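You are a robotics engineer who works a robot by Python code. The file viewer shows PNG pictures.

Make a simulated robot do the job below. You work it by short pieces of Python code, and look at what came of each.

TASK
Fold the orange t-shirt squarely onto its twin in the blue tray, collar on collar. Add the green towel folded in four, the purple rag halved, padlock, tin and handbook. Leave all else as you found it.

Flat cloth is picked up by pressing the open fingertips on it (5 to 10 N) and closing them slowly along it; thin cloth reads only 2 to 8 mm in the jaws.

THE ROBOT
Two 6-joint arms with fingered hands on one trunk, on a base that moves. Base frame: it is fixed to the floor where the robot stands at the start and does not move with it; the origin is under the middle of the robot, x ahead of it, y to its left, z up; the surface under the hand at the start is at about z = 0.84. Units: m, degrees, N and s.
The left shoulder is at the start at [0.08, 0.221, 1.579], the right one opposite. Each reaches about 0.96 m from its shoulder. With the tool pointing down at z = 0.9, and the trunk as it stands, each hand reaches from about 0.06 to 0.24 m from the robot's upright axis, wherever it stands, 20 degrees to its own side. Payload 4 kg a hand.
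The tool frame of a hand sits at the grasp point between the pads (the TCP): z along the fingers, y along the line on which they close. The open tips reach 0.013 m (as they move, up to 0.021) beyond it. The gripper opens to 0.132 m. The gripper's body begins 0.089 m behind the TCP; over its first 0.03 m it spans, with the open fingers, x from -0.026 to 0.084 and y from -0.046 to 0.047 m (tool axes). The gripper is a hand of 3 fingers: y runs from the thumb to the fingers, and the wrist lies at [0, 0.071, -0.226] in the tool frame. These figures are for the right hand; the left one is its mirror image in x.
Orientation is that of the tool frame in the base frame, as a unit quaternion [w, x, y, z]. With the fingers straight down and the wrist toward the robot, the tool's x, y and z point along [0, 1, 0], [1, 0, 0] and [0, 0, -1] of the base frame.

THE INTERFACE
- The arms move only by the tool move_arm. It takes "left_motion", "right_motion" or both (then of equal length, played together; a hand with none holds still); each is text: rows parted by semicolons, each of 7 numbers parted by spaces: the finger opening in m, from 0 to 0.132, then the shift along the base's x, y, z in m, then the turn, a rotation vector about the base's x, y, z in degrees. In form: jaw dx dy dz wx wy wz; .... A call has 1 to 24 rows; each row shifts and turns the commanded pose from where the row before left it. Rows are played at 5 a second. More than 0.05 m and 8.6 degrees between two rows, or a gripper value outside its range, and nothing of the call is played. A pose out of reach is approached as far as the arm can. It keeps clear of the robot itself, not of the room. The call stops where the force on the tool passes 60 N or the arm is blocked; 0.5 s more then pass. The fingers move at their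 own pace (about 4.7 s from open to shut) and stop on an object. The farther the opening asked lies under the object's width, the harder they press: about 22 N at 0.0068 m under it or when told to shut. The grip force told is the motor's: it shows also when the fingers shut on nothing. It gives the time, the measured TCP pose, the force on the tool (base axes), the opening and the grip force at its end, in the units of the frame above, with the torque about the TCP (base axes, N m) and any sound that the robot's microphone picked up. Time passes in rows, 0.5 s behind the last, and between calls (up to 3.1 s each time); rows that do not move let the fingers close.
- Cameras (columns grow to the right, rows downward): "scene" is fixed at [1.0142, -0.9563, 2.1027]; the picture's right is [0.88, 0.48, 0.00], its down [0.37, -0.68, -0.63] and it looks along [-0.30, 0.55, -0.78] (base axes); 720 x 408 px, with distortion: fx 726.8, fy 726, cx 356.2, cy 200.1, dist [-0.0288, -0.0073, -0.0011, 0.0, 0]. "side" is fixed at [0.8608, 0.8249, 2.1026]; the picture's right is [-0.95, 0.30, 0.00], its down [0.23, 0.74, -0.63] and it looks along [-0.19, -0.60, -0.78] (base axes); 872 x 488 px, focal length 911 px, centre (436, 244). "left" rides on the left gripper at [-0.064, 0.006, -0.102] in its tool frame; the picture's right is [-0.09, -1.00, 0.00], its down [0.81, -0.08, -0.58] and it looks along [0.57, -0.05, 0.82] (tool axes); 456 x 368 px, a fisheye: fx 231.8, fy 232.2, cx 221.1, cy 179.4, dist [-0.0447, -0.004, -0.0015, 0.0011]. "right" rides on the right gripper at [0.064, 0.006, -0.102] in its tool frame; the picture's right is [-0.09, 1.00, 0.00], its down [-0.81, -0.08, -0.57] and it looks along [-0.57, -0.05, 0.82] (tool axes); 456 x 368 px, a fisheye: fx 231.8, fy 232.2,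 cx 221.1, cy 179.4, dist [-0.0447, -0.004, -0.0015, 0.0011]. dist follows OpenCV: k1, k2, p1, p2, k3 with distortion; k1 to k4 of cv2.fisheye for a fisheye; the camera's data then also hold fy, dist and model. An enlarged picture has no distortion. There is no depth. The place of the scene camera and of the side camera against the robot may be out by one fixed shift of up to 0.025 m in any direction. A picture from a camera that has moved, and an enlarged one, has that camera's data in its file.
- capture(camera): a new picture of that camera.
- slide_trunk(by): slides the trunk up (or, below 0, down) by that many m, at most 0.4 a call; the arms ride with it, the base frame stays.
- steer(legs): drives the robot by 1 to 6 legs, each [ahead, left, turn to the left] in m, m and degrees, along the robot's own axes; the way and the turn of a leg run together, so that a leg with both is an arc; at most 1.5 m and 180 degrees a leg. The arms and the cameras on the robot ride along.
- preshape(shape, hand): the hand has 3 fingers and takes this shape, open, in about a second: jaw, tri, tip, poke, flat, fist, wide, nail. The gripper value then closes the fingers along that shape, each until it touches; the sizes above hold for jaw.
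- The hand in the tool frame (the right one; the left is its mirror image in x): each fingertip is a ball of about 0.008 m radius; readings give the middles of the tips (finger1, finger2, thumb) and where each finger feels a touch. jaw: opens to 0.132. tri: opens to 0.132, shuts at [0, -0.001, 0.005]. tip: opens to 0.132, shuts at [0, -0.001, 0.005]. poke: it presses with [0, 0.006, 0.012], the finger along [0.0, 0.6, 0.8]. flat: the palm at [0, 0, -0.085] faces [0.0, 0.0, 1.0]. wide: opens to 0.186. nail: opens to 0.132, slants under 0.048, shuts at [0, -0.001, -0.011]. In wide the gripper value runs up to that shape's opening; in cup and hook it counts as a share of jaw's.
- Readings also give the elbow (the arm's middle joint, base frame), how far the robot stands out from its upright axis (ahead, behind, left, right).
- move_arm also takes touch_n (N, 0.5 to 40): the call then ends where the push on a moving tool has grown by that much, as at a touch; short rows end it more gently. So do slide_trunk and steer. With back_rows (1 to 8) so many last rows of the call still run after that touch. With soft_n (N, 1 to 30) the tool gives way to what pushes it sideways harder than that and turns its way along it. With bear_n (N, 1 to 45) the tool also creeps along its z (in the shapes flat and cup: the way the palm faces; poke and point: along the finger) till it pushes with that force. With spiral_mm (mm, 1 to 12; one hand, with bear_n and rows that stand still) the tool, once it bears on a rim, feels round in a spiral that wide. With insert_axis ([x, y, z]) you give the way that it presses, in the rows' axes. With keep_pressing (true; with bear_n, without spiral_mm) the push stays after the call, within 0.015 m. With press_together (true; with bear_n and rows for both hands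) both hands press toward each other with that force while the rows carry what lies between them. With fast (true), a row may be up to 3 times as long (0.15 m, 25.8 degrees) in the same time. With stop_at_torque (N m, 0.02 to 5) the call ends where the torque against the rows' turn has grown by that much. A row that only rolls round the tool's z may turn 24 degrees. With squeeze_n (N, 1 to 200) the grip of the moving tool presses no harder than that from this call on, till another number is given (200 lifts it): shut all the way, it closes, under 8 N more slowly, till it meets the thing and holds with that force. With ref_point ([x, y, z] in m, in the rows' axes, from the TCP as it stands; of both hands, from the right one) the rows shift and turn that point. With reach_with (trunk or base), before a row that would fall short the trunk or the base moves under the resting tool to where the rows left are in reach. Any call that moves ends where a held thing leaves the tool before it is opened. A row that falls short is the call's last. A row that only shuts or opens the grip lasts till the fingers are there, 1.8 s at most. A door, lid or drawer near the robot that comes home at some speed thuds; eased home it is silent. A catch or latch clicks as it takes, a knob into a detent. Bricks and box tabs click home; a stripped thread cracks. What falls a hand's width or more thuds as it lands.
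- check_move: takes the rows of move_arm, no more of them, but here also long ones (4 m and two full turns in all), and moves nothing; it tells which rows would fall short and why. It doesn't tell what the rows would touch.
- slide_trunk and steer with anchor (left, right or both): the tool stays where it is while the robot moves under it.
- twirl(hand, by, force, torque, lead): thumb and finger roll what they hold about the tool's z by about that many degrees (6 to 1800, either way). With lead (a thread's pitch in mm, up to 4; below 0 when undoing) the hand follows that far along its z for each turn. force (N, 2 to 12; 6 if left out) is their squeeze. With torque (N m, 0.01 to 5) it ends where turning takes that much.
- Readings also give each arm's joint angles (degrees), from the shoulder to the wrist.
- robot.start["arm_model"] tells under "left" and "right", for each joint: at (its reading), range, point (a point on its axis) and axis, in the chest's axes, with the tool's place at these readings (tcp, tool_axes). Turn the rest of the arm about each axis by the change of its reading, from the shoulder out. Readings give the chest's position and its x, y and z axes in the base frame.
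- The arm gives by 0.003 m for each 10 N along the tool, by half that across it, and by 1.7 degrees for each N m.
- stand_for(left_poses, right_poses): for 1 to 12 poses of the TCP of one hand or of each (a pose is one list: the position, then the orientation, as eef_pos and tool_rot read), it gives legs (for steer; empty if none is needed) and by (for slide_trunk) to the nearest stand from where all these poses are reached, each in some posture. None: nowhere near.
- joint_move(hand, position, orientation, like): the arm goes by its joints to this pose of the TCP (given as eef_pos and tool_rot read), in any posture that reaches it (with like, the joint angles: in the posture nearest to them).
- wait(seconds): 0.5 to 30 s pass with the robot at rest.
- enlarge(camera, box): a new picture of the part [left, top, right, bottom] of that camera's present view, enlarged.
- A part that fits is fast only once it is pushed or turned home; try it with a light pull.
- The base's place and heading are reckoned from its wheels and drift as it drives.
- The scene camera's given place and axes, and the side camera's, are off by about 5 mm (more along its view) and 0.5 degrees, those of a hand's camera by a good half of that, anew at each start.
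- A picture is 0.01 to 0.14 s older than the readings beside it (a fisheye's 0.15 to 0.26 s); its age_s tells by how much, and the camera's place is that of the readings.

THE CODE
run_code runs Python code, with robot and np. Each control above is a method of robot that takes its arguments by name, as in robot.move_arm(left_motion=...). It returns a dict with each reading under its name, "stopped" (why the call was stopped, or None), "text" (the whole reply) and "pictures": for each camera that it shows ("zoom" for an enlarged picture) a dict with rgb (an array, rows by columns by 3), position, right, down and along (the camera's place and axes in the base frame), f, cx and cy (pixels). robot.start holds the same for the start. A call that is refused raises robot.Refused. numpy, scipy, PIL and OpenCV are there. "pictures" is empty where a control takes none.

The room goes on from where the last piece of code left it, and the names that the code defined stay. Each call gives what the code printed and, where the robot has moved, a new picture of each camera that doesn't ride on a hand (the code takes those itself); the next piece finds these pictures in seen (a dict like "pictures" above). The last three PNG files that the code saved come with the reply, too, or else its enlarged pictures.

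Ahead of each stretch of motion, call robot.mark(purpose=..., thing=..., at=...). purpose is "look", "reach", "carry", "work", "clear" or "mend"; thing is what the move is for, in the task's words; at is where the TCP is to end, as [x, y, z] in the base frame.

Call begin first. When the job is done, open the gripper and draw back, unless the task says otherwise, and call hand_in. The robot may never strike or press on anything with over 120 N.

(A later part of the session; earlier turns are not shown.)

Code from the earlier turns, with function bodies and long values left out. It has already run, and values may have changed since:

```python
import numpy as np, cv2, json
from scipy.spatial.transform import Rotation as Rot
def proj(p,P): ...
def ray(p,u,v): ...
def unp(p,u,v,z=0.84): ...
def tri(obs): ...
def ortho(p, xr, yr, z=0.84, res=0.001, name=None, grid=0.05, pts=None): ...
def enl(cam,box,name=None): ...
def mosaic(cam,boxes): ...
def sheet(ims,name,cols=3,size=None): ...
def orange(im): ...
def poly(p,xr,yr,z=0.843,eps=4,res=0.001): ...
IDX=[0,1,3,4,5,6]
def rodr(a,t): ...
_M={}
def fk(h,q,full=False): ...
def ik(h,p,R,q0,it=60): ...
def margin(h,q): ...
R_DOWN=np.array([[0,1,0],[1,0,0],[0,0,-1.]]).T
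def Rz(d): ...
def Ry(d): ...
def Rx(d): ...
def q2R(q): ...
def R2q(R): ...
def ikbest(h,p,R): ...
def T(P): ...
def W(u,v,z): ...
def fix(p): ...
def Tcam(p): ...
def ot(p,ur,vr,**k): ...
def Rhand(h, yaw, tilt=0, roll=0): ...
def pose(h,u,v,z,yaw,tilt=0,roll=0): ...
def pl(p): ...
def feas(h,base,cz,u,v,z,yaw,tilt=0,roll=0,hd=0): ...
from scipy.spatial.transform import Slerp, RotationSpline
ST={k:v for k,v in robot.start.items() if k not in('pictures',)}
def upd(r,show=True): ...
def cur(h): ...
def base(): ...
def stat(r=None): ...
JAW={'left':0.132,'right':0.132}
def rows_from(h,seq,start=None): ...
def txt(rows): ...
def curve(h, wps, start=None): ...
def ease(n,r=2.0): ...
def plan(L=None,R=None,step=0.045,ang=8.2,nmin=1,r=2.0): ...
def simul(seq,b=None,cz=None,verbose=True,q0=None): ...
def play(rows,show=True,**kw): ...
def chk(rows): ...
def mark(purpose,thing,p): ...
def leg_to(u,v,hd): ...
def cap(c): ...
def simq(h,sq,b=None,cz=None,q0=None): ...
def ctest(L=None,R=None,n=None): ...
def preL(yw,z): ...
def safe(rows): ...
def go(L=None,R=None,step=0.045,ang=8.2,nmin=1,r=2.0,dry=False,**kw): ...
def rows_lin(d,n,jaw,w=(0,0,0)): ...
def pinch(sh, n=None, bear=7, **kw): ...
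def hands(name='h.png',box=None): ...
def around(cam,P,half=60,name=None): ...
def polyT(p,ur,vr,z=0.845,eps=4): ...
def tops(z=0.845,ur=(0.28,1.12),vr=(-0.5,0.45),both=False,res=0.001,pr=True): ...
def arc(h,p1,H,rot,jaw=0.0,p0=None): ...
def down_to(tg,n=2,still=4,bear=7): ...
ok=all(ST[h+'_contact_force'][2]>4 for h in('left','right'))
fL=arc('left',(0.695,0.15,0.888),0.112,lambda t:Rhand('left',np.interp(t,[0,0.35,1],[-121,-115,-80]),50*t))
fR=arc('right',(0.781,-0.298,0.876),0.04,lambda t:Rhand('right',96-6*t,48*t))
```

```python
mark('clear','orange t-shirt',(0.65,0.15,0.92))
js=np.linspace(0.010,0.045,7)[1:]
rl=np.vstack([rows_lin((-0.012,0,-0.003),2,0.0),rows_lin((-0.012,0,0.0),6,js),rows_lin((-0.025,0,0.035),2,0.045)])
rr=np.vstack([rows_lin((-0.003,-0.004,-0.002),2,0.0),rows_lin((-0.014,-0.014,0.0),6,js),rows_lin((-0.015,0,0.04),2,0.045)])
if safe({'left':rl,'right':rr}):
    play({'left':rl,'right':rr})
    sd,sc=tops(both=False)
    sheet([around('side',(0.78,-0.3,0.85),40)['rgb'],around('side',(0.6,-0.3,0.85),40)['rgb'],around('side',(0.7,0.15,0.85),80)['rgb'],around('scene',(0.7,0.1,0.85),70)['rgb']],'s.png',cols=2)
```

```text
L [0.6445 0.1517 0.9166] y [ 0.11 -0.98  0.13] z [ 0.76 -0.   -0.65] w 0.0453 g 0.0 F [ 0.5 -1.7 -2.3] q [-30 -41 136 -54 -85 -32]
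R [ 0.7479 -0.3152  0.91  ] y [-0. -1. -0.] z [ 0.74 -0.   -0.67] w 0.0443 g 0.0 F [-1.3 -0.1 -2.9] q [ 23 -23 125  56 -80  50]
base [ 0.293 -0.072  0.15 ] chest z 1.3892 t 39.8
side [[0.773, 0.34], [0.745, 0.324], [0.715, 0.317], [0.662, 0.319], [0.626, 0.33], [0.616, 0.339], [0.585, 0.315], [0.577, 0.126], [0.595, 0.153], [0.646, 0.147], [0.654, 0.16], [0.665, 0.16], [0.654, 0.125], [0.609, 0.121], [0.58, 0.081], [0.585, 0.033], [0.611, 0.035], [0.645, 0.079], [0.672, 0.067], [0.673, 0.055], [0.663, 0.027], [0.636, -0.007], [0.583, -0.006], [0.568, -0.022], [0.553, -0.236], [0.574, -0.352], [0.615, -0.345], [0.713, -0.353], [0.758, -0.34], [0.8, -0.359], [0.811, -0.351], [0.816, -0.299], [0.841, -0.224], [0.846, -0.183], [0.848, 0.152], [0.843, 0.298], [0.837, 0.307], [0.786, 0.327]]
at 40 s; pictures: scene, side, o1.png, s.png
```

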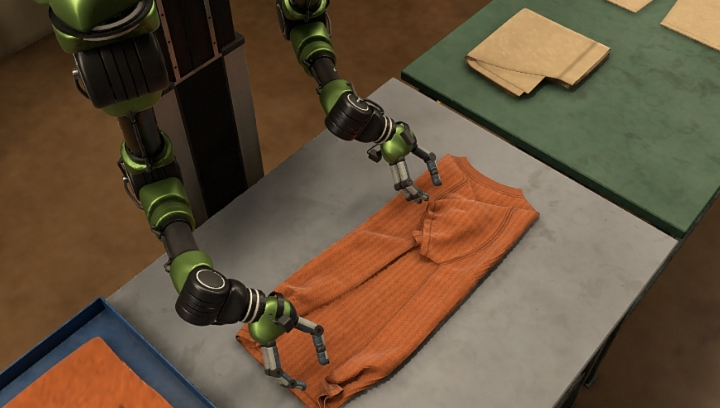

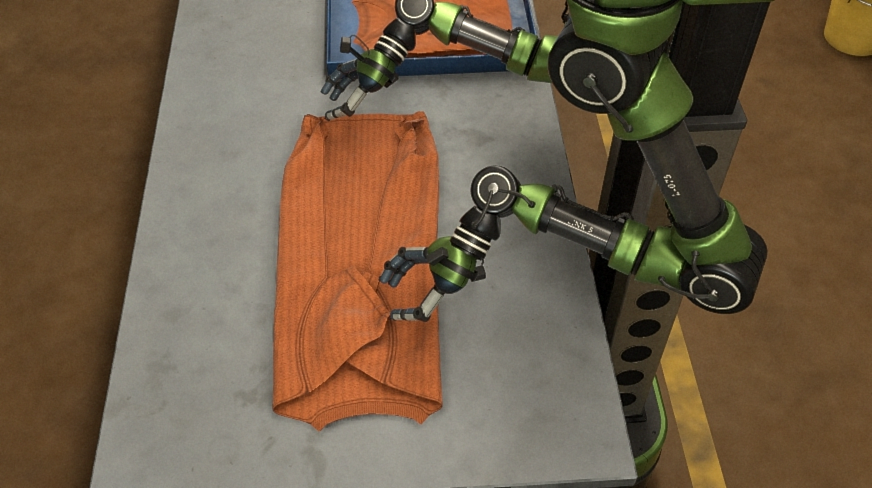

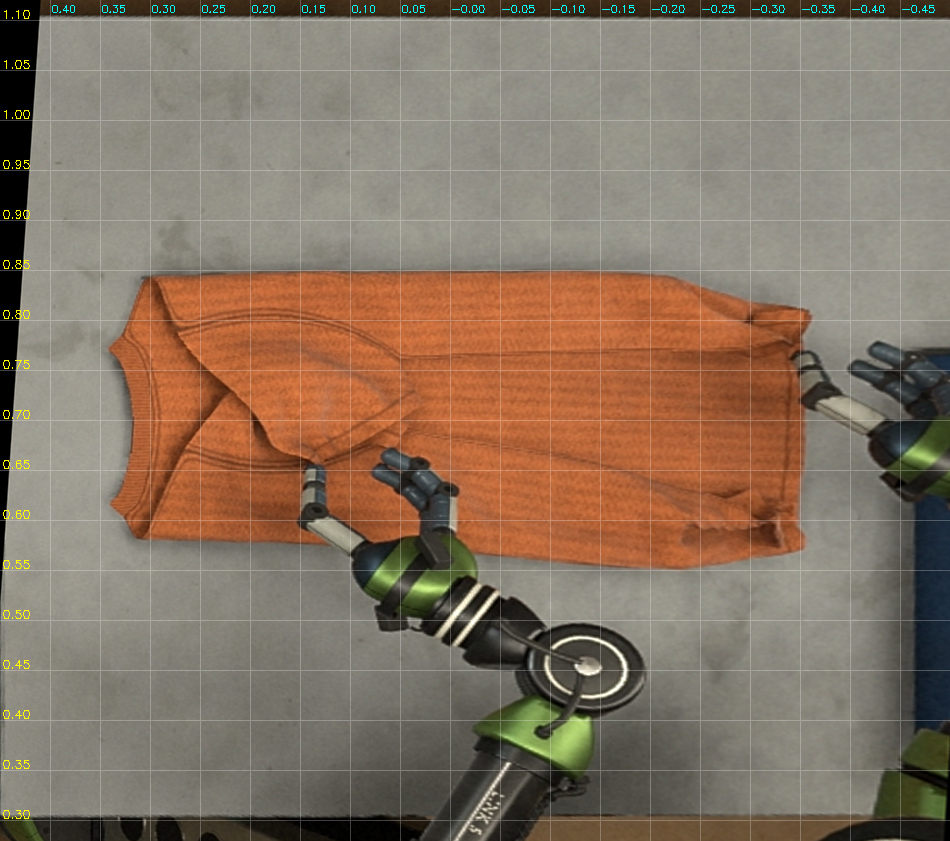

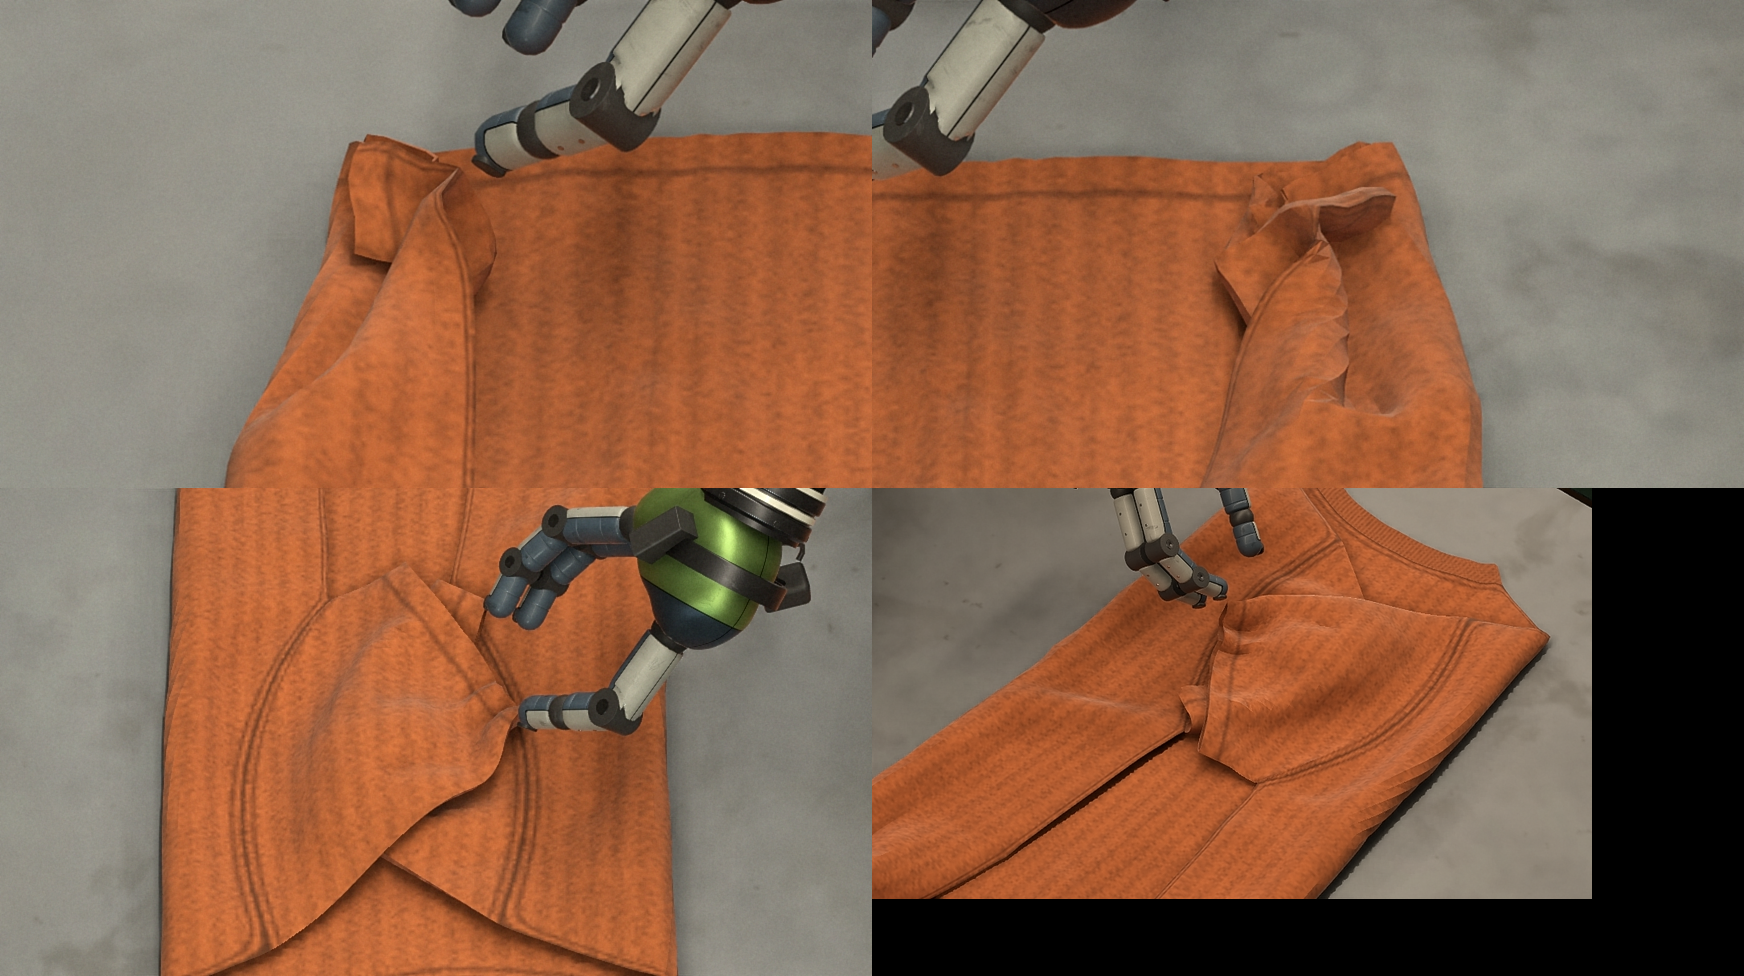

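```python
def fk_b(h,Q):
    # batched FK; Q (N,6) deg -> tcp,R,points in chest frame
    m=_M[h]; N=len(Q); R=np.tile(np.eye(3),(N,1,1)); t=np.zeros((N,3)); P=[]
    for k,i in enumerate(IDX):
        P.append(R@m['pt'][i]+t)
        a=m['ax'][i]; K=np.array([[0,-a[2],a[1]],[a[2],0,-a[0]],[-a[1],a[0],0]]); th=np.radians(Q[:,k]-m['at'][i])[:,None,None]
        Ri=np.eye(3)+np.sin(th)*K+(1-np.cos(th))*(K@K); ti=m['pt'][i]-Ri@m['pt'][i]
        t=np.einsum('nij,nj->ni',R,ti)+t; R=R@Ri
    return R@m['tcp']+t,R@m['R'],np.stack(P,1)
def spheres(h,p,R,P):
    sh,el,wr=P[:,1],P[:,2],P[:,4]; s=-1 if h=='left' else 1
    tl=lambda v:p+R@np.array(v,float)
    pts=[sh+(el-sh)*0.4,sh+(el-sh)*0.7,el]+[el+(wr-el)*f for f in(0.25,0.45,0.65,0.85)]+[wr,tl([0,0.035,-0.175]),tl([0,0,-0.115]),tl([s*0.07,0.006,-0.105]),tl([0,0.04,-0.035]),tl([0,-0.04,-0.035]),tl([0,0.03,-0.075]),tl([0,-0.03,-0.075])]
    rad=np.array([0.06,0.06,0.072,0.055,0.042,0.038,0.048,0.06,0.045,0.042,0.022,0.02,0.015,0.025,0.02])
    return np.stack(pts,1),rad
def opt(paths,des,wts,b=None,cz=None,q0=None,floor=0.85,clear=0.025,mlim=10,smooth=0.02,verbose=True,other=None,nfev=60):
    b=b or base(); cz=cz or ST['chest position'][2]; hs=list(paths); K=len(paths[hs[0]]); Rb=Rz(-b[2]); o=np.array([b[0],b[1],cz])
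    PC={h:(np.asarray(paths[h])-o)@Rb.T for h in hs}; RD={h:Rb@np.array(des[h]) for h in hs}
    WW={h:np.broadcast_to(np.asarray(wts[h],float).reshape(K,-1),(K,3)) for h in hs}
    X0=[]
    for h in hs:
        q=np.array(q0[h] if q0 else ST[h+'_joint angles'],float); L=[]
        for k in range(K):
            qq,e=ik(h,PC[h][k],RD[h][k],q,it=40)
            if e<0.15: q=qq
            L.append(q[IDX])
        X0.append(L)
    X0=np.array(X0)
    def parts(x):
        X=x.reshape(-1,len(hs),K,6); B=len(X); out={}; S={}
        for j,h in enumerate(hs):
            Q=X[:,j].reshape(-1,6); p,R,P=fk_b(h,Q)
            out[h+'pos']=((p.reshape(B,K,3)-PC[h])*60).reshape(B,-1)
            E=np.einsum('kji,bkjl->bkil',RD[h],R.reshape(B,K,3,3)).reshape(-1,3,3)
            out[h+'rot']=(Rot.from_matrix(E).as_rotvec().reshape(B,K,3)*WW[h]).reshape(B,-1)
            rg=_M[h]['rng'][IDX]; mg=np.minimum(Q-rg[:,0],rg[:,1]-Q); mg[:,2]=np.minimum(Q[:,2]-18+mlim,mg[:,2])
            out[h+'lim']=(np.maximum(0,mlim-mg)*0.3).reshape(B,-1)
            out[h+'sing']=(np.maximum(0,Q[:,4]+15)*0.1).reshape(B,-1)
            Rk=R.reshape(B,K,3,3)
            if K>1: out[h+'vel']=((Rk[:,1:]-Rk[:,:-1])*smooth*15).reshape(B,-1)
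            if K>2: out[h+'acc']=((Rk[:,2:]-2*Rk[:,1:-1]+Rk[:,:-2])*smooth*30).reshape(B,-1)
            sp,rad=spheres(h,p,R,P); S[h]=sp
            el=P[:,2]; d=np.hypot(np.maximum(0,el[:,0]+0.07),np.maximum(0,np.abs(el[:,1])-0.13))
            out[h+'col']=(np.maximum(0,0.10-d)*60).reshape(B,-1)
            out[h+'flo']=(np.maximum(0,floor-cz-(sp[:,:,2]-rad))*60).reshape(B,-1)
        if len(hs)==2:
            D=np.linalg.norm(S['left'][:,:,None]-S['right'][:,None],axis=-1)-rad[:,None]-rad[None]
            out['arms']=(np.maximum(0,clear-D)*60).reshape(B,-1); parts.D=D
        return out
    fun=lambda x:np.concatenate(list(parts(x).values()),1)
    def jac(x):
        Xs=np.vstack([x,x+np.eye(len(x))*1e-3]); F=fun(Xs); return ((F[1:]-F[0])/1e-3).T
    x=X0.ravel().copy(); lam=1e-3; f=fun(x)[0]
    for it in range(nfev):
        J=jac(x); H=J.T@J; g=J.T@f
        for _ in range(8):
            dx=-np.linalg.solve(H+lam*np.eye(len(x)),g); f2=fun(x+dx)[0]
            if f2@f2<f@f: break
            lam*=4
        else: break
        gain=f@f-f2@f2; x+=dx; f=f2; lam=max(lam/3,1e-7)
        if gain<1e-5: break
    X=x.reshape(len(hs),K,6); pr=parts(x); res={}
    for j,h in enumerate(hs):
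        p,R,P=fk_b(h,X[j]); res[h]=Rb.T@R
    info={k:round(float(np.sum(v**2)),2) for k,v in pr.items() if np.sum(v**2)>0.02}
    if verbose:
        print('cost',round(float(f@f),2),info,'gap',round(float(parts.D.min()),3) if len(hs)==2 else '')
        if verbose>1:
            for j,h in enumerate(hs):
                for k in range(K): print('  ',h[0],np.round(paths[h][k],3),'y',np.round(res[h][k][:,1],2),'z',np.round(res[h][k][:,2],2),np.round(X[j,k]).astype(int))
    return res,X,float(f@f)
def garc(p0,p1,H):
    p0=np.asarray(p0,float);p1=np.asarray(p1,float)
    def f(t):
        s=0.6*(1-np.cos(np.pi*t))/2+0.4*t; p=p0+(p1-p0)*s; p[2]=p0[2]+(p1[2]-p0[2])*t+H*max(np.sin(np.pi*t),0); return p
    return f
K=9; ts=np.linspace(0,1,K)
pL=garc((0.785,-0.30,0.858),(0.80,0.235,0.885),0.17); pR=garc((0.60,-0.30,0.858),(0.612,0.235,0.885),0.17)
paths={'left':[pL(t) for t in ts],'right':[pR(t) for t in ts]}
des={'left':[Rhand('left',-90,0,40*t) for t in ts],'right':[Rhand('right',90,0,40*t) for t in ts]}
w=np.full((K,3),0.25); w[0]=(8,0.8,1.5)
q0={'left':[-40,30,0,60,-30,-90,-60],'right':[10,-10,0,110,40,-100,90]}
for b in ((0.293,-0.072,0),(0.25,-0.072,0),(0.27,-0.02,0)):
  for cz in (1.39,1.45,1.5):
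    print(b,cz,end=' '); opt(paths,des,{'left':w,'right':w},b=b,cz=cz,q0=q0)
```

```text
(0.293, -0.072, 0) 1.39 cost 4.71 {'leftpos': 0.36, 'leftrot': 0.72, 'leftlim': 0.19, 'leftvel': 0.31, 'leftacc': 1.06, 'rightpos': 0.09, 'rightrot': 1.29, 'rightlim': 0.03, 'rightvel': 0.2, 'rightacc': 0.41, 'rightcol': 0.03, 'arms': 0.02} gap 0.023
(0.293, -0.072, 0) 1.45 cost 1.57 {'leftpos': 0.18, 'leftrot': 0.88, 'leftvel': 0.03, 'leftacc': 0.04, 'rightpos': 0.02, 'rightrot': 0.23, 'rightvel': 0.03, 'rightacc': 0.04, 'rightcol': 0.07, 'arms': 0.05} gap 0.021
(0.293, -0.072, 0) 1.5 cost 2.77 {'leftpos': 0.39, 'leftrot': 1.7, 'leftacc': 0.02, 'rightpos': 0.08, 'rightrot': 0.28, 'rightvel': 0.02, 'rightacc': 0.03, 'rightcol': 0.11, 'arms': 0.13} gap 0.019
(0.25, -0.072, 0) 1.39 cost 4.31 {'leftpos': 0.58, 'leftrot': 1.28, 'leftlim': 0.33, 'leftvel': 0.24, 'leftacc': 0.4, 'rightpos': 0.02, 'rightrot': 0.86, 'rightvel': 0.21, 'rightacc': 0.36, 'arms': 0.03} gap 0.023
(0.25, -0.072, 0) 1.45 cost 1.3 {'leftpos': 0.13, 'leftrot': 0.94, 'rightrot': 0.07, 'rightvel': 0.02, 'rightcol': 0.04, 'arms': 0.04} gap 0.022
(0.25, -0.072, 0) 1.5 cost 2.47 {'leftpos': 0.26, 'leftrot': 1.8, 'rightpos': 0.04, 'rightrot': 0.19, 'rightvel': 0.02, 'rightcol': 0.07, 'arms': 0.05} gap 0.021
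(0.27, -0.02, 0) 1.39 cost 7.74 {'leftpos': 0.32, 'leftrot': 1.3, 'leftlim': 0.02, 'leftvel': 0.43, 'leftacc': 2.54, 'rightpos': 0.24, 'rightrot': 0.84, 'rightvel': 0.31, 'rightacc': 1.51, 'rightcol': 0.08, 'arms': 0.15} gap 0.022
(0.27, -0.02, 0) 1.45 cost 4.0 {'leftpos': 0.33, 'leftrot': 2.63, 'leftlim': 0.03, 'leftvel': 0.16, 'leftacc': 0.2, 'rightpos': 0.07, 'rightrot': 0.3, 'rightvel': 0.05, 'rightacc': 0.1, 'rightcol': 0.09, 'arms': 0.04} gap 0.022
(0.27, -0.02, 0) 1.5 cost 3.99 {'leftpos': 0.41, 'leftrot': 2.99, 'leftvel': 0.04, 'leftacc': 0.03, 'rightpos': 0.1, 'rightrot': 0.21, 'rightvel': 0.04, 'rightacc': 0.07, 'rightcol': 0.04, 'arms': 0.06} gap 0.021
at 40 s; pictures: none, as the robot has not moved
```

```python
res_,X,c=opt(paths,des,{'left':w,'right':w},cz=1.45,q0=q0,verbose=2)
print()
# pick-up at the fold and carry
for cz in (1.45,1.52,1.58):
    P={'left':[(0.815,0.02,0.865),(0.81,0.12,1.05),(0.77,0.18,1.27),(0.74,0.04,1.30),(0.72,0.04,1.30)],'right':[(0.60,0.02,0.865),(0.60,0.12,1.05),(0.66,0.0,1.27),(0.72,-0.18,1.30),(0.72,-0.18,1.30)]}
    D={h:[Rx(0)@Rz(-90)@R_DOWN,Rx(-25)@Rz(-90)@R_DOWN,Rz(45)@Rx(-60)@Rz(-90)@R_DOWN,Ry(-65)@R_DOWN,Ry(-65)@R_DOWN] for h in P}
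    ww=np.full((5,3),0.5); ww[0]=(6,1.5,3)
    print(cz); opt(P,D,{'left':ww,'right':ww},cz=cz,q0=q0,verbose=2,smooth=0.003)
```

```text
cost 1.61 {'leftpos': 0.19, 'leftrot': 0.9, 'leftvel': 0.03, 'leftacc': 0.04, 'rightpos': 0.02, 'rightrot': 0.24, 'rightvel': 0.03, 'rightacc': 0.04, 'rightcol': 0.07, 'arms': 0.05} gap 0.021
   l [ 0.785 -0.3    0.858] y [-0.29 -0.95  0.08] z [ 0.05 -0.09 -0.99] [-52  51  18 -31 -89 -48]
   l [ 0.786 -0.261  0.926] y [-0.37 -0.9   0.22] z [ 0.05 -0.26 -0.97] [ -48   30   68  -28 -103  -66]
   l [ 0.788 -0.199  0.985] y [-0.46 -0.86  0.24] z [ 0.15 -0.34 -0.93] [ -44   19   95  -31 -105  -77]
   l [ 0.79  -0.121  1.025] y [-0.48 -0.86  0.18] z [ 0.25 -0.33 -0.91] [ -38   11  111  -34 -105  -86]
   l [ 0.792 -0.033  1.041] y [-0.44 -0.89  0.13] z [ 0.29 -0.28 -0.92] [ -29    6  120  -35 -105  -94]
   l [0.795 0.056 1.032] y [-0.37 -0.93  0.09] z [ 0.27 -0.19 -0.94] [ -19    4  123  -36 -104 -101]
   l [0.797 0.134 0.998] y [-0.28 -0.96  0.02] z [ 0.23 -0.09 -0.97] [ -10    2  119  -38 -100 -105]
   l [0.799 0.196 0.947] y [-0.2  -0.98 -0.1 ] z [ 0.18  0.06 -0.98] [  -6    1  110  -44  -93 -103]
   l [0.8   0.235 0.885] y [-0.12 -0.97 -0.23] z [ 0.13  0.21 -0.97] [ -5   2  96 -53 -88 -94]
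   r [ 0.6   -0.3    0.858] y [-0.25 -0.97 -0.  ] z [-0.16  0.04 -0.99] [  20  -18  114   41 -105   96]
   r [ 0.601 -0.261  0.926] y [-0.31 -0.95  0.06] z [-0.17 -0.   -0.99] [   8  -19  127   39 -105  115]
   r [ 0.602 -0.199  0.985] y [-0.29 -0.96 -0.05] z [-0.14  0.09 -0.99] [  -1  -18  135   45 -105  128]
   r [ 0.604 -0.121  1.025] y [-0.23 -0.95 -0.22] z [-0.11  0.25 -0.96] [-11 -15 137  51 -97 136]
   r [ 0.606 -0.033  1.041] y [-0.17 -0.89 -0.41] z [-0.09  0.43 -0.9 ] [-22 -14 133  56 -83 137]
   r [0.608 0.056 1.032] y [-0.12 -0.8  -0.58] z [-0.08  0.6  -0.8 ] [-32 -12 124  63 -66 131]
   r [0.61  0.134 0.998] y [-0.09 -0.71 -0.7 ] z [-0.08  0.71 -0.7 ] [-41  -7 109  74 -52 116]
   r [0.611 0.196 0.947] y [-0.05 -0.66 -0.75] z [-0.07  0.75 -0.65] [-47  -1  92  88 -44  97]
   r [0.612 0.235 0.885] y [-0.03 -0.63 -0.78] z [-0.06  0.78 -0.62] [-50   5  72 106 -43  74]

1.45
cost 4.25 {'leftpos': 0.03, 'leftrot': 1.59, 'leftacc': 0.1, 'rightpos': 0.11, 'rightrot': 2.13, 'rightacc': 0.17, 'arms': 0.08} gap 0.021
   l [0.815 0.02  0.865] y [-0.03 -1.    0.06] z [ 0.07 -0.06 -1.  ] [ -23   13   83  -37 -105  -74]
   l [0.81 0.12 1.05] y [ 0.07 -0.89 -0.45] z [ 0.61  0.39 -0.69] [-31  -2 114 -79 -99 -75]
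   l [0.77 0.18 1.27] y [ 0.24 -0.86 -0.45] z [ 0.56  0.5  -0.65] [ -26   15  137  -93 -105 -114]
   l [0.74 0.04 1.3 ] y [-0.16 -0.37  0.91] z [0.83 0.45 0.33] [ -54   -2  137  -77 -105   32]
   l [0.72 0.04 1.3 ] y [-0.29 -0.19  0.94] z [0.77 0.54 0.35] [ -57   -2  137  -77 -105   48]
   r [0.6   0.02  0.865] y [ 0.03 -1.   -0.09] z [ 0.16  0.09 -0.98] [-48 -14 110  28 -59 127]
   r [0.6  0.12 1.05] y [ 0.03 -0.94  0.34] z [ 0.15 -0.33 -0.93] [ -64   21  106    4 -105  150]
   r [0.66 0.   1.27] y [-0.01 -0.76  0.65] z [0.62 0.51 0.6 ] [-39 -28 137  55 -28 -22]
   r [ 0.72 -0.18  1.3 ] y [-0.76 -0.11  0.64] z [ 0.65 -0.01  0.76] [-35 -30 137 -80 -31  77]
   r [ 0.72 -0.18  1.3 ] y [-0.76  0.05  0.64] z [0.65 0.03 0.76] [-36 -29 137 -82 -36  70]
1.52
cost 5.13 {'leftpos': 0.86, 'leftrot': 1.73, 'leftlim': 0.58, 'leftvel': 0.02, 'leftacc': 0.19, 'rightpos': 0.06, 'rightrot': 1.3, 'rightlim': 0.08, 'rightacc': 0.14, 'arms': 0.16} gap 0.019
   l [0.815 0.02  0.865] y [ 0.01 -1.    0.  ] z [-0.15 -0.   -0.99] [ -23   25   52  -34 -101  -69]
   l [0.81 0.12 1.05] y [-0.08 -0.83 -0.55] z [ 0.57  0.41 -0.71] [-31  -3 104 -79 -93 -74]
   l [0.77 0.18 1.27] y [-0.78 -0.58 -0.24] z [ 0.2   0.14 -0.97] [  -7   16  139  -35 -106 -162]
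   l [0.74 0.04 1.3 ] y [-0.11 -0.12  0.99] z [0.88 0.46 0.15] [ -53   -7  137  -61 -105   48]
   l [0.72 0.04 1.3 ] y [-0.15 -0.14  0.98] z [0.86 0.47 0.2 ] [ -57   -9  137  -65 -105   52]
   r [0.6   0.02  0.865] y [-0.   -1.   -0.02] z [ 0.12  0.02 -0.99] [-49 -10  97  26 -53 128]
   r [0.6  0.12 1.05] y [-0.13 -0.97  0.22] z [ 0.1  -0.23 -0.97] [-63  13 104   3 -89 159]
   r [0.66 0.   1.27] y [-0.65 -0.75 -0.12] z [ 0.42 -0.22 -0.88] [ -62   16  138  -31 -105  162]
   r [ 0.72 -0.18  1.3 ] y [-0.55 -0.02  0.84] z [ 0.84 -0.06  0.55] [-45 -32 137 -68 -52  67]
   r [ 0.72 -0.18  1.3 ] y [-0.57  0.08  0.82] z [0.82 0.05 0.57] [-40 -34 137 -68 -46  60]
1.58
cost 1.15 {'leftrot': 0.54, 'leftacc': 0.13, 'rightrot': 0.4, 'rightacc': 0.05} gap 0.024
   l [0.815 0.02  0.865] y [-0. -1. -0.] z [ 0.01  0.   -1.  ] [-24  23  45 -36 -88 -58]
   l [0.81 0.12 1.05] y [ 0.12 -0.96 -0.24] z [ 0.79  0.24 -0.57] [-29 -10  99 -73 -86 -35]
   l [0.77 0.18 1.27] y [ 0.06 -0.32  0.95] z [ 0.76 -0.6  -0.25] [  31   -7  137   31 -105  -62]
   l [0.74 0.04 1.3 ] y [ 0.06 -0.09  0.99] z [ 0.92  0.38 -0.02] [ -50  -11  137  -50 -105   47]
   l [0.72 0.04 1.3 ] y [ 0.01 -0.07  1.  ] z [0.91 0.41 0.02] [ -55  -13  137  -53 -105   54]
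   r [0.6   0.02  0.865] y [-0. -1.  0.] z [-0. -0. -1.] [-46  -4  81  35 -52 120]
   r [0.6  0.12 1.05] y [ 0.16 -0.95  0.27] z [ 0.03 -0.27 -0.96] [-60  14  92  16 -88 143]
   r [0.66 0.   1.27] y [ 0.05 -0.55  0.83] z [ 0.9  -0.33 -0.28] [ -74    2  127  -39 -105   94]
   r [ 0.72 -0.18  1.3 ] y [-0.31  0.08  0.95] z [ 0.95 -0.06  0.32] [-48 -32 137 -57 -65  56]
   r [ 0.72 -0.18  1.3 ] y [-0.34  0.14  0.93] z [0.94 0.03 0.34] [-45 -34 137 -57 -58  51]
at 40 s; pictures: none, as the robot has not moved
```

```python
def Gplan(bv0,bv1,cz,bu=0.293,verbose=1):
    sh=np.array([0 if t<=0.5 else 1 for t in ts])
    # hands in the frame of the first stand: the step is taken out of the path
    PL=garc((0.785,-0.30,0.858),(0.80,0.235-(bv1-bv0),0.885),0.17); PR=garc((0.60,-0.30,0.858),(0.612,0.235-(bv1-bv0),0.885),0.17)
    if bv1==bv0: off=0
    paths={'left':[PL(t) for t in ts],'right':[PR(t) for t in ts]}
    des={'left':[Rhand('left',-95,0,55*t**2) for t in ts],'right':[Rhand('right',95,0,0) for t in ts]}
    w=np.full((K,3),0.25); w[0]=(8,0.8,1.5); w[-1]=(1.5,0.4,0.5); wl=w.copy(); wl[-1]=(0.5,0.3,0.3)
    return opt(paths,des,{'left':wl,'right':w},b=(bu,bv0,0),cz=cz,q0=q0,verbose=verbose,floor=0.84)
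for a in ((-0.072,-0.072,1.44),(-0.11,0.0,1.46)):
    print(a); Gplan(*a,verbose=2)
```

```text
(-0.072, -0.072, 1.44)
cost 2.57 {'leftpos': 0.14, 'leftrot': 0.57, 'leftvel': 0.19, 'leftacc': 0.84, 'rightpos': 0.07, 'rightrot': 0.21, 'rightvel': 0.07, 'rightacc': 0.34, 'rightcol': 0.06, 'arms': 0.07} gap 0.022
   l [ 0.785 -0.3    0.858] y [-0.27 -0.96  0.06] z [ 0.05 -0.08 -1.  ] [-52  52  18 -31 -91 -47]
   l [ 0.786 -0.261  0.926] y [-0.38 -0.9   0.22] z [ 0.07 -0.27 -0.96] [ -48   29   72  -29 -104  -67]
   l [ 0.788 -0.199  0.985] y [-0.48 -0.82  0.31] z [ 0.1  -0.4  -0.91] [ -41   19   97  -26 -105  -80]
   l [ 0.79  -0.121  1.025] y [-0.55 -0.79  0.28] z [ 0.15 -0.42 -0.89] [ -33   12  113  -25 -105  -92]
   l [ 0.792 -0.033  1.041] y [-0.53 -0.85  0.05] z [ 0.27 -0.22 -0.94] [ -30    8  121  -38 -105 -102]
   l [0.795 0.056 1.032] y [-0.14 -0.65 -0.74] z [ 0.49  0.61 -0.62] [ -42    5   99  -94 -104  -91]
   l [0.797 0.134 0.998] y [-0.02 -0.48 -0.88] z [ 0.44  0.78 -0.44] [ -35    3   88 -104 -103  -82]
   l [0.799 0.196 0.947] y [-0.01 -0.43 -0.9 ] z [ 0.39  0.83 -0.4 ] [ -27    2   78 -104 -100  -73]
   l [0.8   0.235 0.885] y [-0.04 -0.44 -0.9 ] z [ 0.36  0.83 -0.42] [ -21    4   66 -103  -98  -64]
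   r [ 0.6   -0.3    0.858] y [-0.31 -0.95  0.  ] z [-0.18  0.05 -0.98] [  20  -18  115   41 -105  101]
   r [ 0.601 -0.261  0.926] y [-0.39 -0.92  0.03] z [-0.19  0.05 -0.98] [  10  -19  128   41 -105  120]
   r [ 0.602 -0.199  0.985] y [-0.34 -0.92 -0.16] z [-0.13  0.22 -0.97] [   5  -19  135   52 -104  128]
   r [ 0.604 -0.121  1.025] y [-0.22 -0.9  -0.37] z [-0.07  0.4  -0.91] [ -4 -18 137  61 -95 130]
   r [ 0.606 -0.033  1.041] y [-0.08 -0.91 -0.41] z [-0.07  0.41 -0.91] [-22 -12 134  57 -87 135]
   r [0.608 0.056 1.032] y [ 0.07 -1.    0.03] z [-0.09 -0.03 -1.  ] [ -47    9  119   31 -101  149]
   r [0.61  0.134 0.998] y [ 0.09 -0.98  0.15] z [-0.08 -0.15 -0.98] [-56  19 100  23 -96 150]
   r [0.611 0.196 0.947] y [ 0.06 -0.99  0.12] z [-0.1  -0.12 -0.99] [-59  23  84  23 -82 150]
   r [0.612 0.235 0.885] y [ 0.02 -1.    0.02] z [-0.12 -0.03 -0.99] [-60  25  71  26 -66 146]
(-0.11, 0.0, 1.46)
cost 2.29 {'leftpos': 0.09, 'leftrot': 0.42, 'leftvel': 0.19, 'leftacc': 0.84, 'rightpos': 0.11, 'rightrot': 0.17, 'rightvel': 0.07, 'rightacc': 0.31, 'arms': 0.08} gap 0.022
   l [ 0.785 -0.3    0.858] y [-0.32 -0.95  0.04] z [-0.02 -0.03 -1.  ] [-50  50  18 -31 -90 -53]
   l [ 0.786 -0.269  0.926] y [-0.42 -0.89  0.18] z [ 0.   -0.2  -0.98] [ -46   28   70  -30 -104  -73]
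   l [ 0.788 -0.22   0.985] y [-0.52 -0.81  0.28] z [ 0.01 -0.33 -0.94] [ -40   20   93  -26 -105  -87]
   l [ 0.79  -0.158  1.025] y [-0.61 -0.75  0.26] z [ 0.04 -0.35 -0.93] [ -33   15  107  -25 -105  -99]
   l [ 0.792 -0.088  1.041] y [-0.63 -0.78  0.03] z [ 0.13 -0.15 -0.98] [ -32   11  113  -38 -105 -110]
   l [ 0.795 -0.017  1.032] y [-0.31 -0.54 -0.78] z [ 0.49  0.61 -0.62] [ -46    7   94  -93 -101  -97]
   l [0.797 0.045 0.998] y [-0.17 -0.39 -0.9 ] z [ 0.48  0.77 -0.42] [ -41    5   82 -104 -102  -86]
   l [0.799 0.094 0.947] y [-0.13 -0.38 -0.92] z [ 0.45  0.8  -0.39] [ -35    5   71 -104 -102  -75]
   l [0.8   0.125 0.885] y [-0.13 -0.41 -0.9 ] z [ 0.43  0.8  -0.43] [ -31    7   58 -101 -101  -63]
   r [ 0.6   -0.3    0.858] y [-0.27 -0.96  0.  ] z [-0.2   0.05 -0.98] [ 11 -18 112  41 -99 104]
   r [ 0.601 -0.269  0.926] y [-0.17 -0.98 -0.07] z [-0.14  0.1  -0.99] [   7  -19  124   47 -105  108]
   r [ 0.602 -0.22   0.985] y [-0.05 -0.97 -0.22] z [-0.02  0.23 -0.97] [   2  -20  132   55 -104  110]
   r [ 0.604 -0.158  1.025] y [ 0.08 -0.94 -0.35] z [ 0.09  0.35 -0.93] [ -7 -22 137  60 -96 109]
   r [ 0.606 -0.088  1.041] y [ 0.17 -0.94 -0.3 ] z [ 0.13  0.33 -0.94] [-25 -17 137  51 -88 116]
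   r [ 0.608 -0.017  1.032] y [ 0.2  -0.97  0.11] z [-0.03 -0.11 -0.99] [ -46    6  120   30 -105  139]
   r [0.61  0.045 0.998] y [ 0.17 -0.97  0.19] z [-0.1  -0.21 -0.97] [ -52   14  103   26 -101  144]
   r [0.611 0.094 0.947] y [ 0.1  -0.99  0.14] z [-0.14 -0.15 -0.98] [-54  16  91  27 -87 145]
   r [0.612 0.125 0.885] y [ 0.02 -1.    0.02] z [-0.16 -0.02 -0.99] [-54  15  81  31 -70 143]
at 40 s; pictures: none, as the robot has not moved
```

```python
def Gplan(bv0,cz,bu=0.293,verbose=1,rl=-55,rr=-5):
    PL=garc((0.785,-0.30,0.858),(0.80,0.235,0.89),0.17); PR=garc((0.60,-0.30,0.858),(0.612,0.235,0.89),0.17)
    paths={'left':[PL(t) for t in ts],'right':[PR(t) for t in ts]}
    des={'left':[Rhand('left',-100,5,rl*min(1,1.5*t)) for t in ts],'right':[Rhand('right',100,0,rr*t) for t in ts]}
    w=np.full((K,3),0.3); w[0]=(8,0.8,1.5); w[-1]=(1.0,0.4,0.5)
    return opt(paths,des,{'left':w,'right':w},b=(bu,bv0,0),cz=cz,q0=q0,verbose=verbose,floor=0.84)
for a in ((-0.072,1.44),(-0.072,1.42)):
    print(a); Gplan(*a,verbose=2)
```

```text
(-0.072, 1.44)
cost 0.91 {'leftpos': 0.13, 'leftrot': 0.41, 'leftvel': 0.03, 'rightrot': 0.18, 'rightcol': 0.06, 'arms': 0.05} gap 0.021
   l [ 0.785 -0.3    0.858] y [-0.24 -0.97  0.05] z [ 0.07 -0.07 -1.  ] [-52  52  18 -31 -92 -45]
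   l [ 0.786 -0.261  0.927] y [-0.28 -0.92  0.28] z [ 0.11 -0.32 -0.94] [ -47   27   74  -27 -105  -60]
   l [ 0.788 -0.199  0.986] y [-0.33 -0.83  0.44] z [ 0.16 -0.51 -0.84] [ -39   16  100  -19 -105  -68]
   l [ 0.79  -0.121  1.027] y [-0.33 -0.76  0.56] z [ 0.18 -0.64 -0.75] [ -27    9  115   -9 -105  -76]
   l [ 0.792 -0.033  1.044] y [-0.31 -0.69  0.65] z [ 0.19 -0.71 -0.67] [ -11    4  122    2 -105  -84]
   l [0.795 0.056 1.035] y [-0.29 -0.64  0.71] z [ 0.21 -0.77 -0.61] [   5    2  121   12 -103  -94]
   l [0.797 0.134 1.002] y [-0.27 -0.6   0.75] z [ 0.24 -0.8  -0.55] [  19    2  113   19  -99 -104]
   l [0.799 0.196 0.951] y [-0.26 -0.58  0.78] z [ 0.27 -0.81 -0.52] [  28    3  102   23  -92 -113]
   l [0.8   0.235 0.89 ] y [-0.23 -0.56  0.8 ] z [ 0.26 -0.82 -0.51] [  33    7   87   24  -86 -120]
   r [ 0.6   -0.3    0.858] y [-0.33 -0.94 -0.01] z [-0.18  0.07 -0.98] [  20  -18  115   42 -105  101]
   r [ 0.601 -0.261  0.927] y [-0.37 -0.93  0.06] z [-0.18  0.01 -0.98] [   8  -19  128   39 -105  119]
   r [ 0.602 -0.199  0.986] y [-0.36 -0.93  0.04] z [-0.17  0.03 -0.99] [  -5  -16  137   39 -105  136]
   r [ 0.604 -0.121  1.027] y [-0.31 -0.95  0.  ] z [-0.19  0.06 -0.98] [ -19   -9  137   39 -105  150]
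   r [ 0.606 -0.033  1.044] y [-0.25 -0.97 -0.02] z [-0.19  0.07 -0.98] [ -34   -1  132   34 -101  159]
   r [0.608 0.056 1.035] y [-0.2  -0.98 -0.03] z [-0.19  0.07 -0.98] [-44   7 121  30 -95 162]
   r [0.61  0.134 1.002] y [-0.17 -0.98 -0.03] z [-0.22  0.07 -0.97] [-51  13 106  29 -85 162]
   r [0.611 0.196 0.951] y [-0.17 -0.99 -0.02] z [-0.25  0.06 -0.97] [-55  19  88  29 -75 160]
   r [0.612 0.235 0.89 ] y [-0.16 -0.99  0.03] z [-0.26  0.01 -0.97] [-58  25  69  28 -65 157]
(-0.072, 1.42)
cost 0.76 {'leftpos': 0.06, 'leftrot': 0.21, 'leftvel': 0.04, 'leftacc': 0.02, 'rightrot': 0.29, 'rightacc': 0.05, 'rightcol': 0.04} gap 0.023
   l [ 0.785 -0.3    0.858] y [-0.22 -0.97  0.03] z [ 0.05 -0.04 -1.  ] [-52  54  18 -30 -95 -46]
   l [ 0.786 -0.261  0.927] y [-0.33 -0.91  0.26] z [ 0.17 -0.33 -0.93] [ -48   26   80  -29 -105  -62]
   l [ 0.788 -0.199  0.986] y [-0.37 -0.83  0.41] z [ 0.21 -0.51 -0.84] [ -40   15  104  -23 -105  -70]
   l [ 0.79  -0.121  1.027] y [-0.38 -0.76  0.53] z [ 0.23 -0.63 -0.74] [ -28    9  119  -12 -105  -76]
   l [ 0.792 -0.033  1.044] y [-0.35 -0.7   0.62] z [ 0.23 -0.71 -0.67] [ -12    4  125    0 -105  -84]
   l [0.795 0.056 1.035] y [-0.32 -0.65  0.69] z [ 0.24 -0.76 -0.6 ] [   5    2  124   12 -104  -93]
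   l [0.797 0.134 1.002] y [-0.29 -0.61  0.74] z [ 0.25 -0.79 -0.55] [  19    2  116   19 -101 -103]
   l [0.799 0.196 0.951] y [-0.26 -0.58  0.77] z [ 0.27 -0.81 -0.52] [  28    4  105   24  -95 -112]
   l [0.8   0.235 0.89 ] y [-0.23 -0.56  0.8 ] z [ 0.26 -0.83 -0.5 ] [  33    7   91   25  -89 -119]
   r [ 0.6   -0.3    0.858] y [-0.41 -0.91  0.02] z [-0.21  0.08 -0.98] [  20  -18  118   42 -105  109]
   r [ 0.601 -0.261  0.927] y [-0.51 -0.86  0.02] z [-0.21  0.1  -0.97] [  12  -18  130   42 -105  128]
   r [ 0.602 -0.199  0.986] y [-0.51 -0.86 -0.06] z [-0.22  0.2  -0.96] [   3  -15  137   48 -105  143]
   r [ 0.604 -0.121  1.027] y [-0.39 -0.92 -0.1 ] z [-0.27  0.22 -0.94] [ -12   -8  137   49 -105  156]
   r [ 0.606 -0.033  1.044] y [-0.27 -0.96 -0.11] z [-0.25  0.18 -0.95] [ -29    0  133   43 -101  161]
   r [0.608 0.056 1.035] y [-0.18 -0.98 -0.1 ] z [-0.23  0.14 -0.96] [-41   7 123  37 -95 162]
   r [0.61  0.134 1.002] y [-0.16 -0.99 -0.07] z [-0.24  0.11 -0.97] [-49  14 108  32 -87 162]
   r [0.611 0.196 0.951] y [-0.16 -0.99 -0.03] z [-0.27  0.08 -0.96] [-54  20  91  31 -78 161]
   r [0.612 0.235 0.89 ] y [-0.16 -0.99  0.02] z [-0.3   0.03 -0.95] [-56  26  72  30 -68 158]
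at 40 s; pictures: none, as the robot has not moved
```

```python
def Ryz(y,z):
    z=np.asarray(z,float); z/=np.linalg.norm(z); y=np.asarray(y,float); y=y-z*(y@z); y/=np.linalg.norm(y); return np.stack([np.cross(y,z),y,z],1)
def Rlev(yh,z):
    # closing line level, along yh; tool z as near z as that allows
    y=np.array([yh[0],yh[1],0.]); y/=np.linalg.norm(y); z=np.asarray(z,float); z=z-y*(y@z); z/=np.linalg.norm(z); return np.stack([np.cross(y,z),y,z],1)
def optf(fs,K=9,wmid=0.3,wend=10,verbose=1,**kw):
    ts=np.linspace(0,1,K); paths={h:[f(t)[0] for t in ts] for h,f in fs.items()}; des={h:[f(t)[1] for t in ts] for h,f in fs.items()}
    W_={}
    for h in fs:
        w=np.full((K,3),1.0)*(wmid[h] if isinstance(wmid,dict) else wmid); w[0]=15; w[-1]=wend[h] if isinstance(wend,dict) else wend; W_[h]=w
    res,X,c=opt(paths,des,W_,verbose=verbose,**kw); out={}
    for h,f in fs.items():
        Rs=res[h].copy(); Rs[0]=des[h][0]
        if np.min(W_[h][-1])>=10: Rs[-1]=des[h][-1]
        sp=RotationSpline(ts,Rot.from_matrix(Rs))
        out[h]=(lambda f,sp:(lambda t:(f(t)[0],sp(min(max(t,0),1)).as_matrix(),f(t)[2])))(f,sp)
    return out
def go2(L=None,R=None,okw={},**kw):
    fs={h:(f if callable(f) else curve(h,f)) for h,f in(('left',L),('right',R)) if f is not None}
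    o=optf(fs,**okw); return go(o.get('left'),o.get('right'),**kw)
mark('reach','orange t-shirt',(0.785,-0.314,0.885))
upd(robot.slide_trunk(by=0.04),False)
RL=Rlev((-0.24,-0.97),(0.07,0,-1)); RR=Rlev((-0.30,-0.95),(-0.13,0.04,-1))
L=[((0.76,-0.03,0.96),Rhand('left',-100,28),0.046,0.5),((0.785,-0.314,0.888),RL,0.046,1)]
R=[((0.64,-0.33,0.925),Rhand('right',100,12),0.046,0.5),((0.603,-0.312,0.888),RR,0.046,1)]
go2(L,R,okw=dict(mlim=6,verbose=1))
R2=cap('right'); L2=cap('left')
ot(L2,(0.65,0.95),(-0.5,-0.15),z=0.845,res=0.0006,name='o1.png');
ot(R2,(0.45,0.75),(-0.5,-0.15),z=0.845,res=0.0006,name='o2.png');
```

```text
cost 2.51 {'leftpos': 0.11, 'leftrot': 0.08, 'leftvel': 0.02, 'rightpos': 0.76, 'rightrot': 0.6, 'rightlim': 0.04, 'rightvel': 0.04, 'rightacc': 0.03, 'rightcol': 0.73, 'arms': 0.1} gap 0.02
  sim left: n=21 margin 3 err 0.0063 maxstep 24 end [-54  62   5 -31 -92 -43]
  sim right: n=21 margin 5 err 0.0001 maxstep 8 end [  22  -18  123   42 -110  102]
L [ 0.7857 -0.3159  0.8879] y [-0.24 -0.97  0.  ] z [ 0.07 -0.02 -1.  ] w 0.0453 g 0.1 F [ 0.7  0.2 -0.3] q [-54  59  12 -32 -95 -44]
R [ 0.6034 -0.3127  0.8876] y [-0.3  -0.95  0.  ] z [-0.13  0.04 -0.99] w 0.0443 g 0.0 F [-0.7 -0.3  0.8] q [  21  -19  124   42 -109  102]
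base [ 0.293 -0.072  0.15 ] chest z 1.4287 t 46.3
at 46 s; pictures: scene, side, o1.png, o2.png
```

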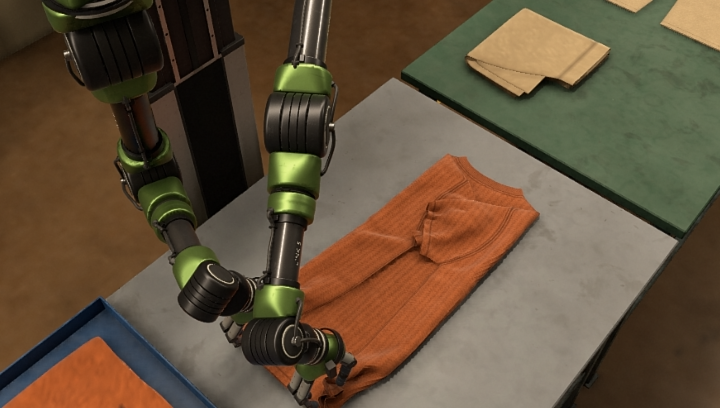

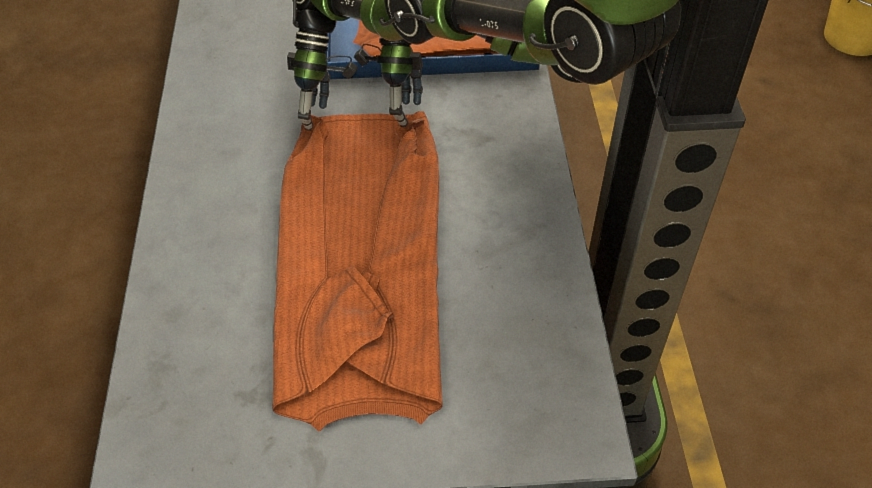

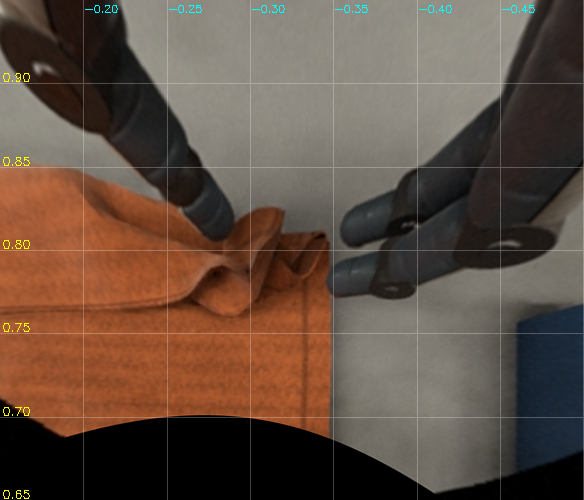

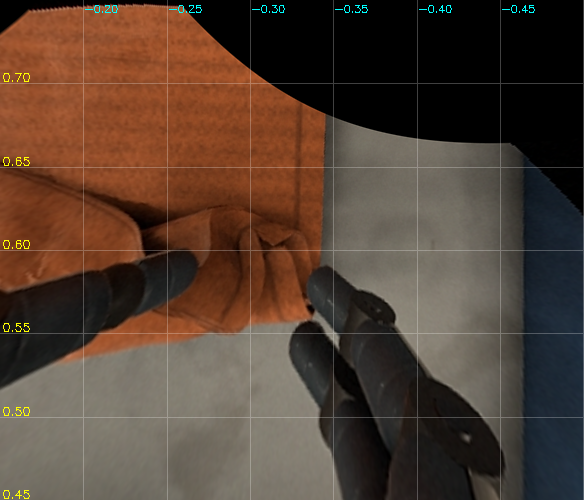

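```python
RL=Rlev((-0.28,-0.96),(0.12,0,-1))
for cz in (1.429,1.415,1.405):
    q,e=ik('left',np.array([0.783-base()[0],-0.308-base()[1],0.855-cz]),RL,ST['left_joint angles']); print(cz,np.round(q[IDX]),round(e,4))
    Gplan(-0.072,cz)
print(ctest(L=[((0.783,-0.308,0.853),RL,0.046)]))
```

```text
1.429 [-54.  59.   4. -34. -87. -40.] 0.0065
cost 0.79 {'leftpos': 0.09, 'leftrot': 0.29, 'leftvel': 0.03, 'rightrot': 0.23, 'rightacc': 0.03, 'rightcol': 0.05, 'arms': 0.04} gap 0.022
1.415 [-54.  58.   9. -34. -90. -42.] 0.0001
cost 14.12 {'leftpos': 2.24, 'leftrot': 3.64, 'leftlim': 1.33, 'leftvel': 0.47, 'leftacc': 1.19, 'rightpos': 0.23, 'rightrot': 0.95, 'rightlim': 0.05, 'rightvel': 0.53, 'rightacc': 3.3, 'rightcol': 0.04, 'arms': 0.15} gap 0.02
1.405 [ -57.   72.   20. -131. -111.  166.] 0.8769
cost 16.41 {'leftpos': 2.84, 'leftrot': 3.33, 'leftlim': 1.69, 'leftvel': 0.48, 'leftacc': 1.23, 'rightpos': 0.39, 'rightrot': 1.32, 'rightlim': 0.05, 'rightvel': 0.64, 'rightacc': 4.05, 'rightcol': 0.04, 'arms': 0.34} gap 0.017
every row is in reach
at 46 s; pictures: scene, side
```

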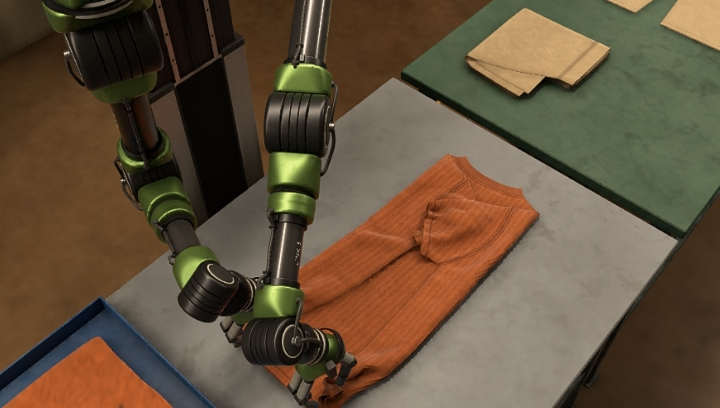

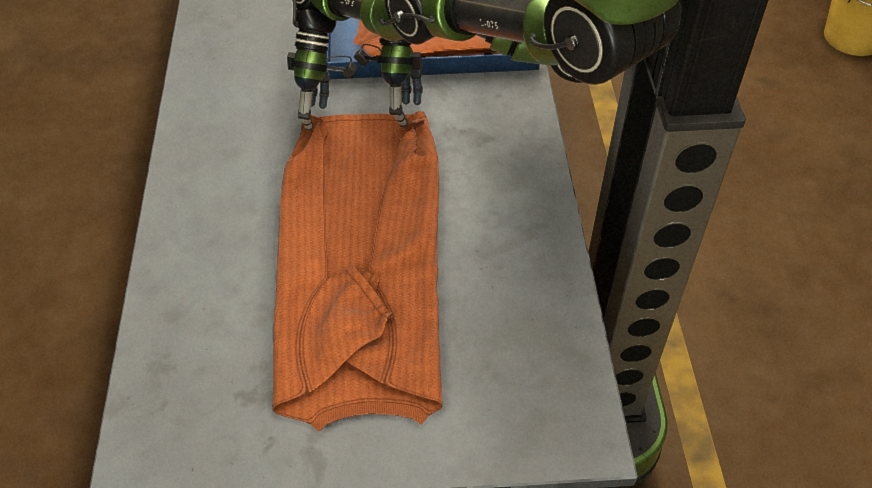

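```python
mark('reach','orange t-shirt',(0.783,-0.305,0.858))
upd(robot.slide_trunk(by=-0.013),False)
go([((0.782,-0.305,0.864),RL,0.046)],[((0.600,-0.303,0.864),RR,0.046)],show=False)
r=play({h:rows_lin((0,0,0),4,0.046) for h in('left','right')},bear_n=8)
ok=all(ST[h+'_contact_force'][2]>4 for h in('left','right')); print(ok)
if ok:
    mark('work','orange t-shirt',(0.783,-0.29,0.858))
    r=pinch({'left':(0.0,0.016),'right':(0.003,0.016)},bear=8)
    hands(box=(130,70,330,250))
    sd,sc=tops()
```

```text
sim left: n=1 margin 3 err 0.8565 maxstep 210 end [ -57   70   20 -122 -112  166]
  sim right: n=1 margin 8 err 0.0000 maxstep 2 end [  20  -19  122   42 -107  102]
L [ 0.782  -0.303   0.8577] y [-0.28 -0.96 -0.  ] z [ 0.11 -0.03 -0.99] w 0.0462 g 0.0 F [-0.4 -0.2  6.5] q [ -54   47   32  -35 -100  -49]
R [ 0.5985 -0.3019  0.8591] y [-0.3  -0.95 -0.  ] z [-0.13  0.05 -0.99] w 0.045 g 0.0 F [ 0.3 -0.8  3.4] q [  19  -20  122   42 -106  102]
base [ 0.293 -0.072  0.15 ] chest z 1.4157 t 50.5
False
at 51 s; pictures: scene, side
```

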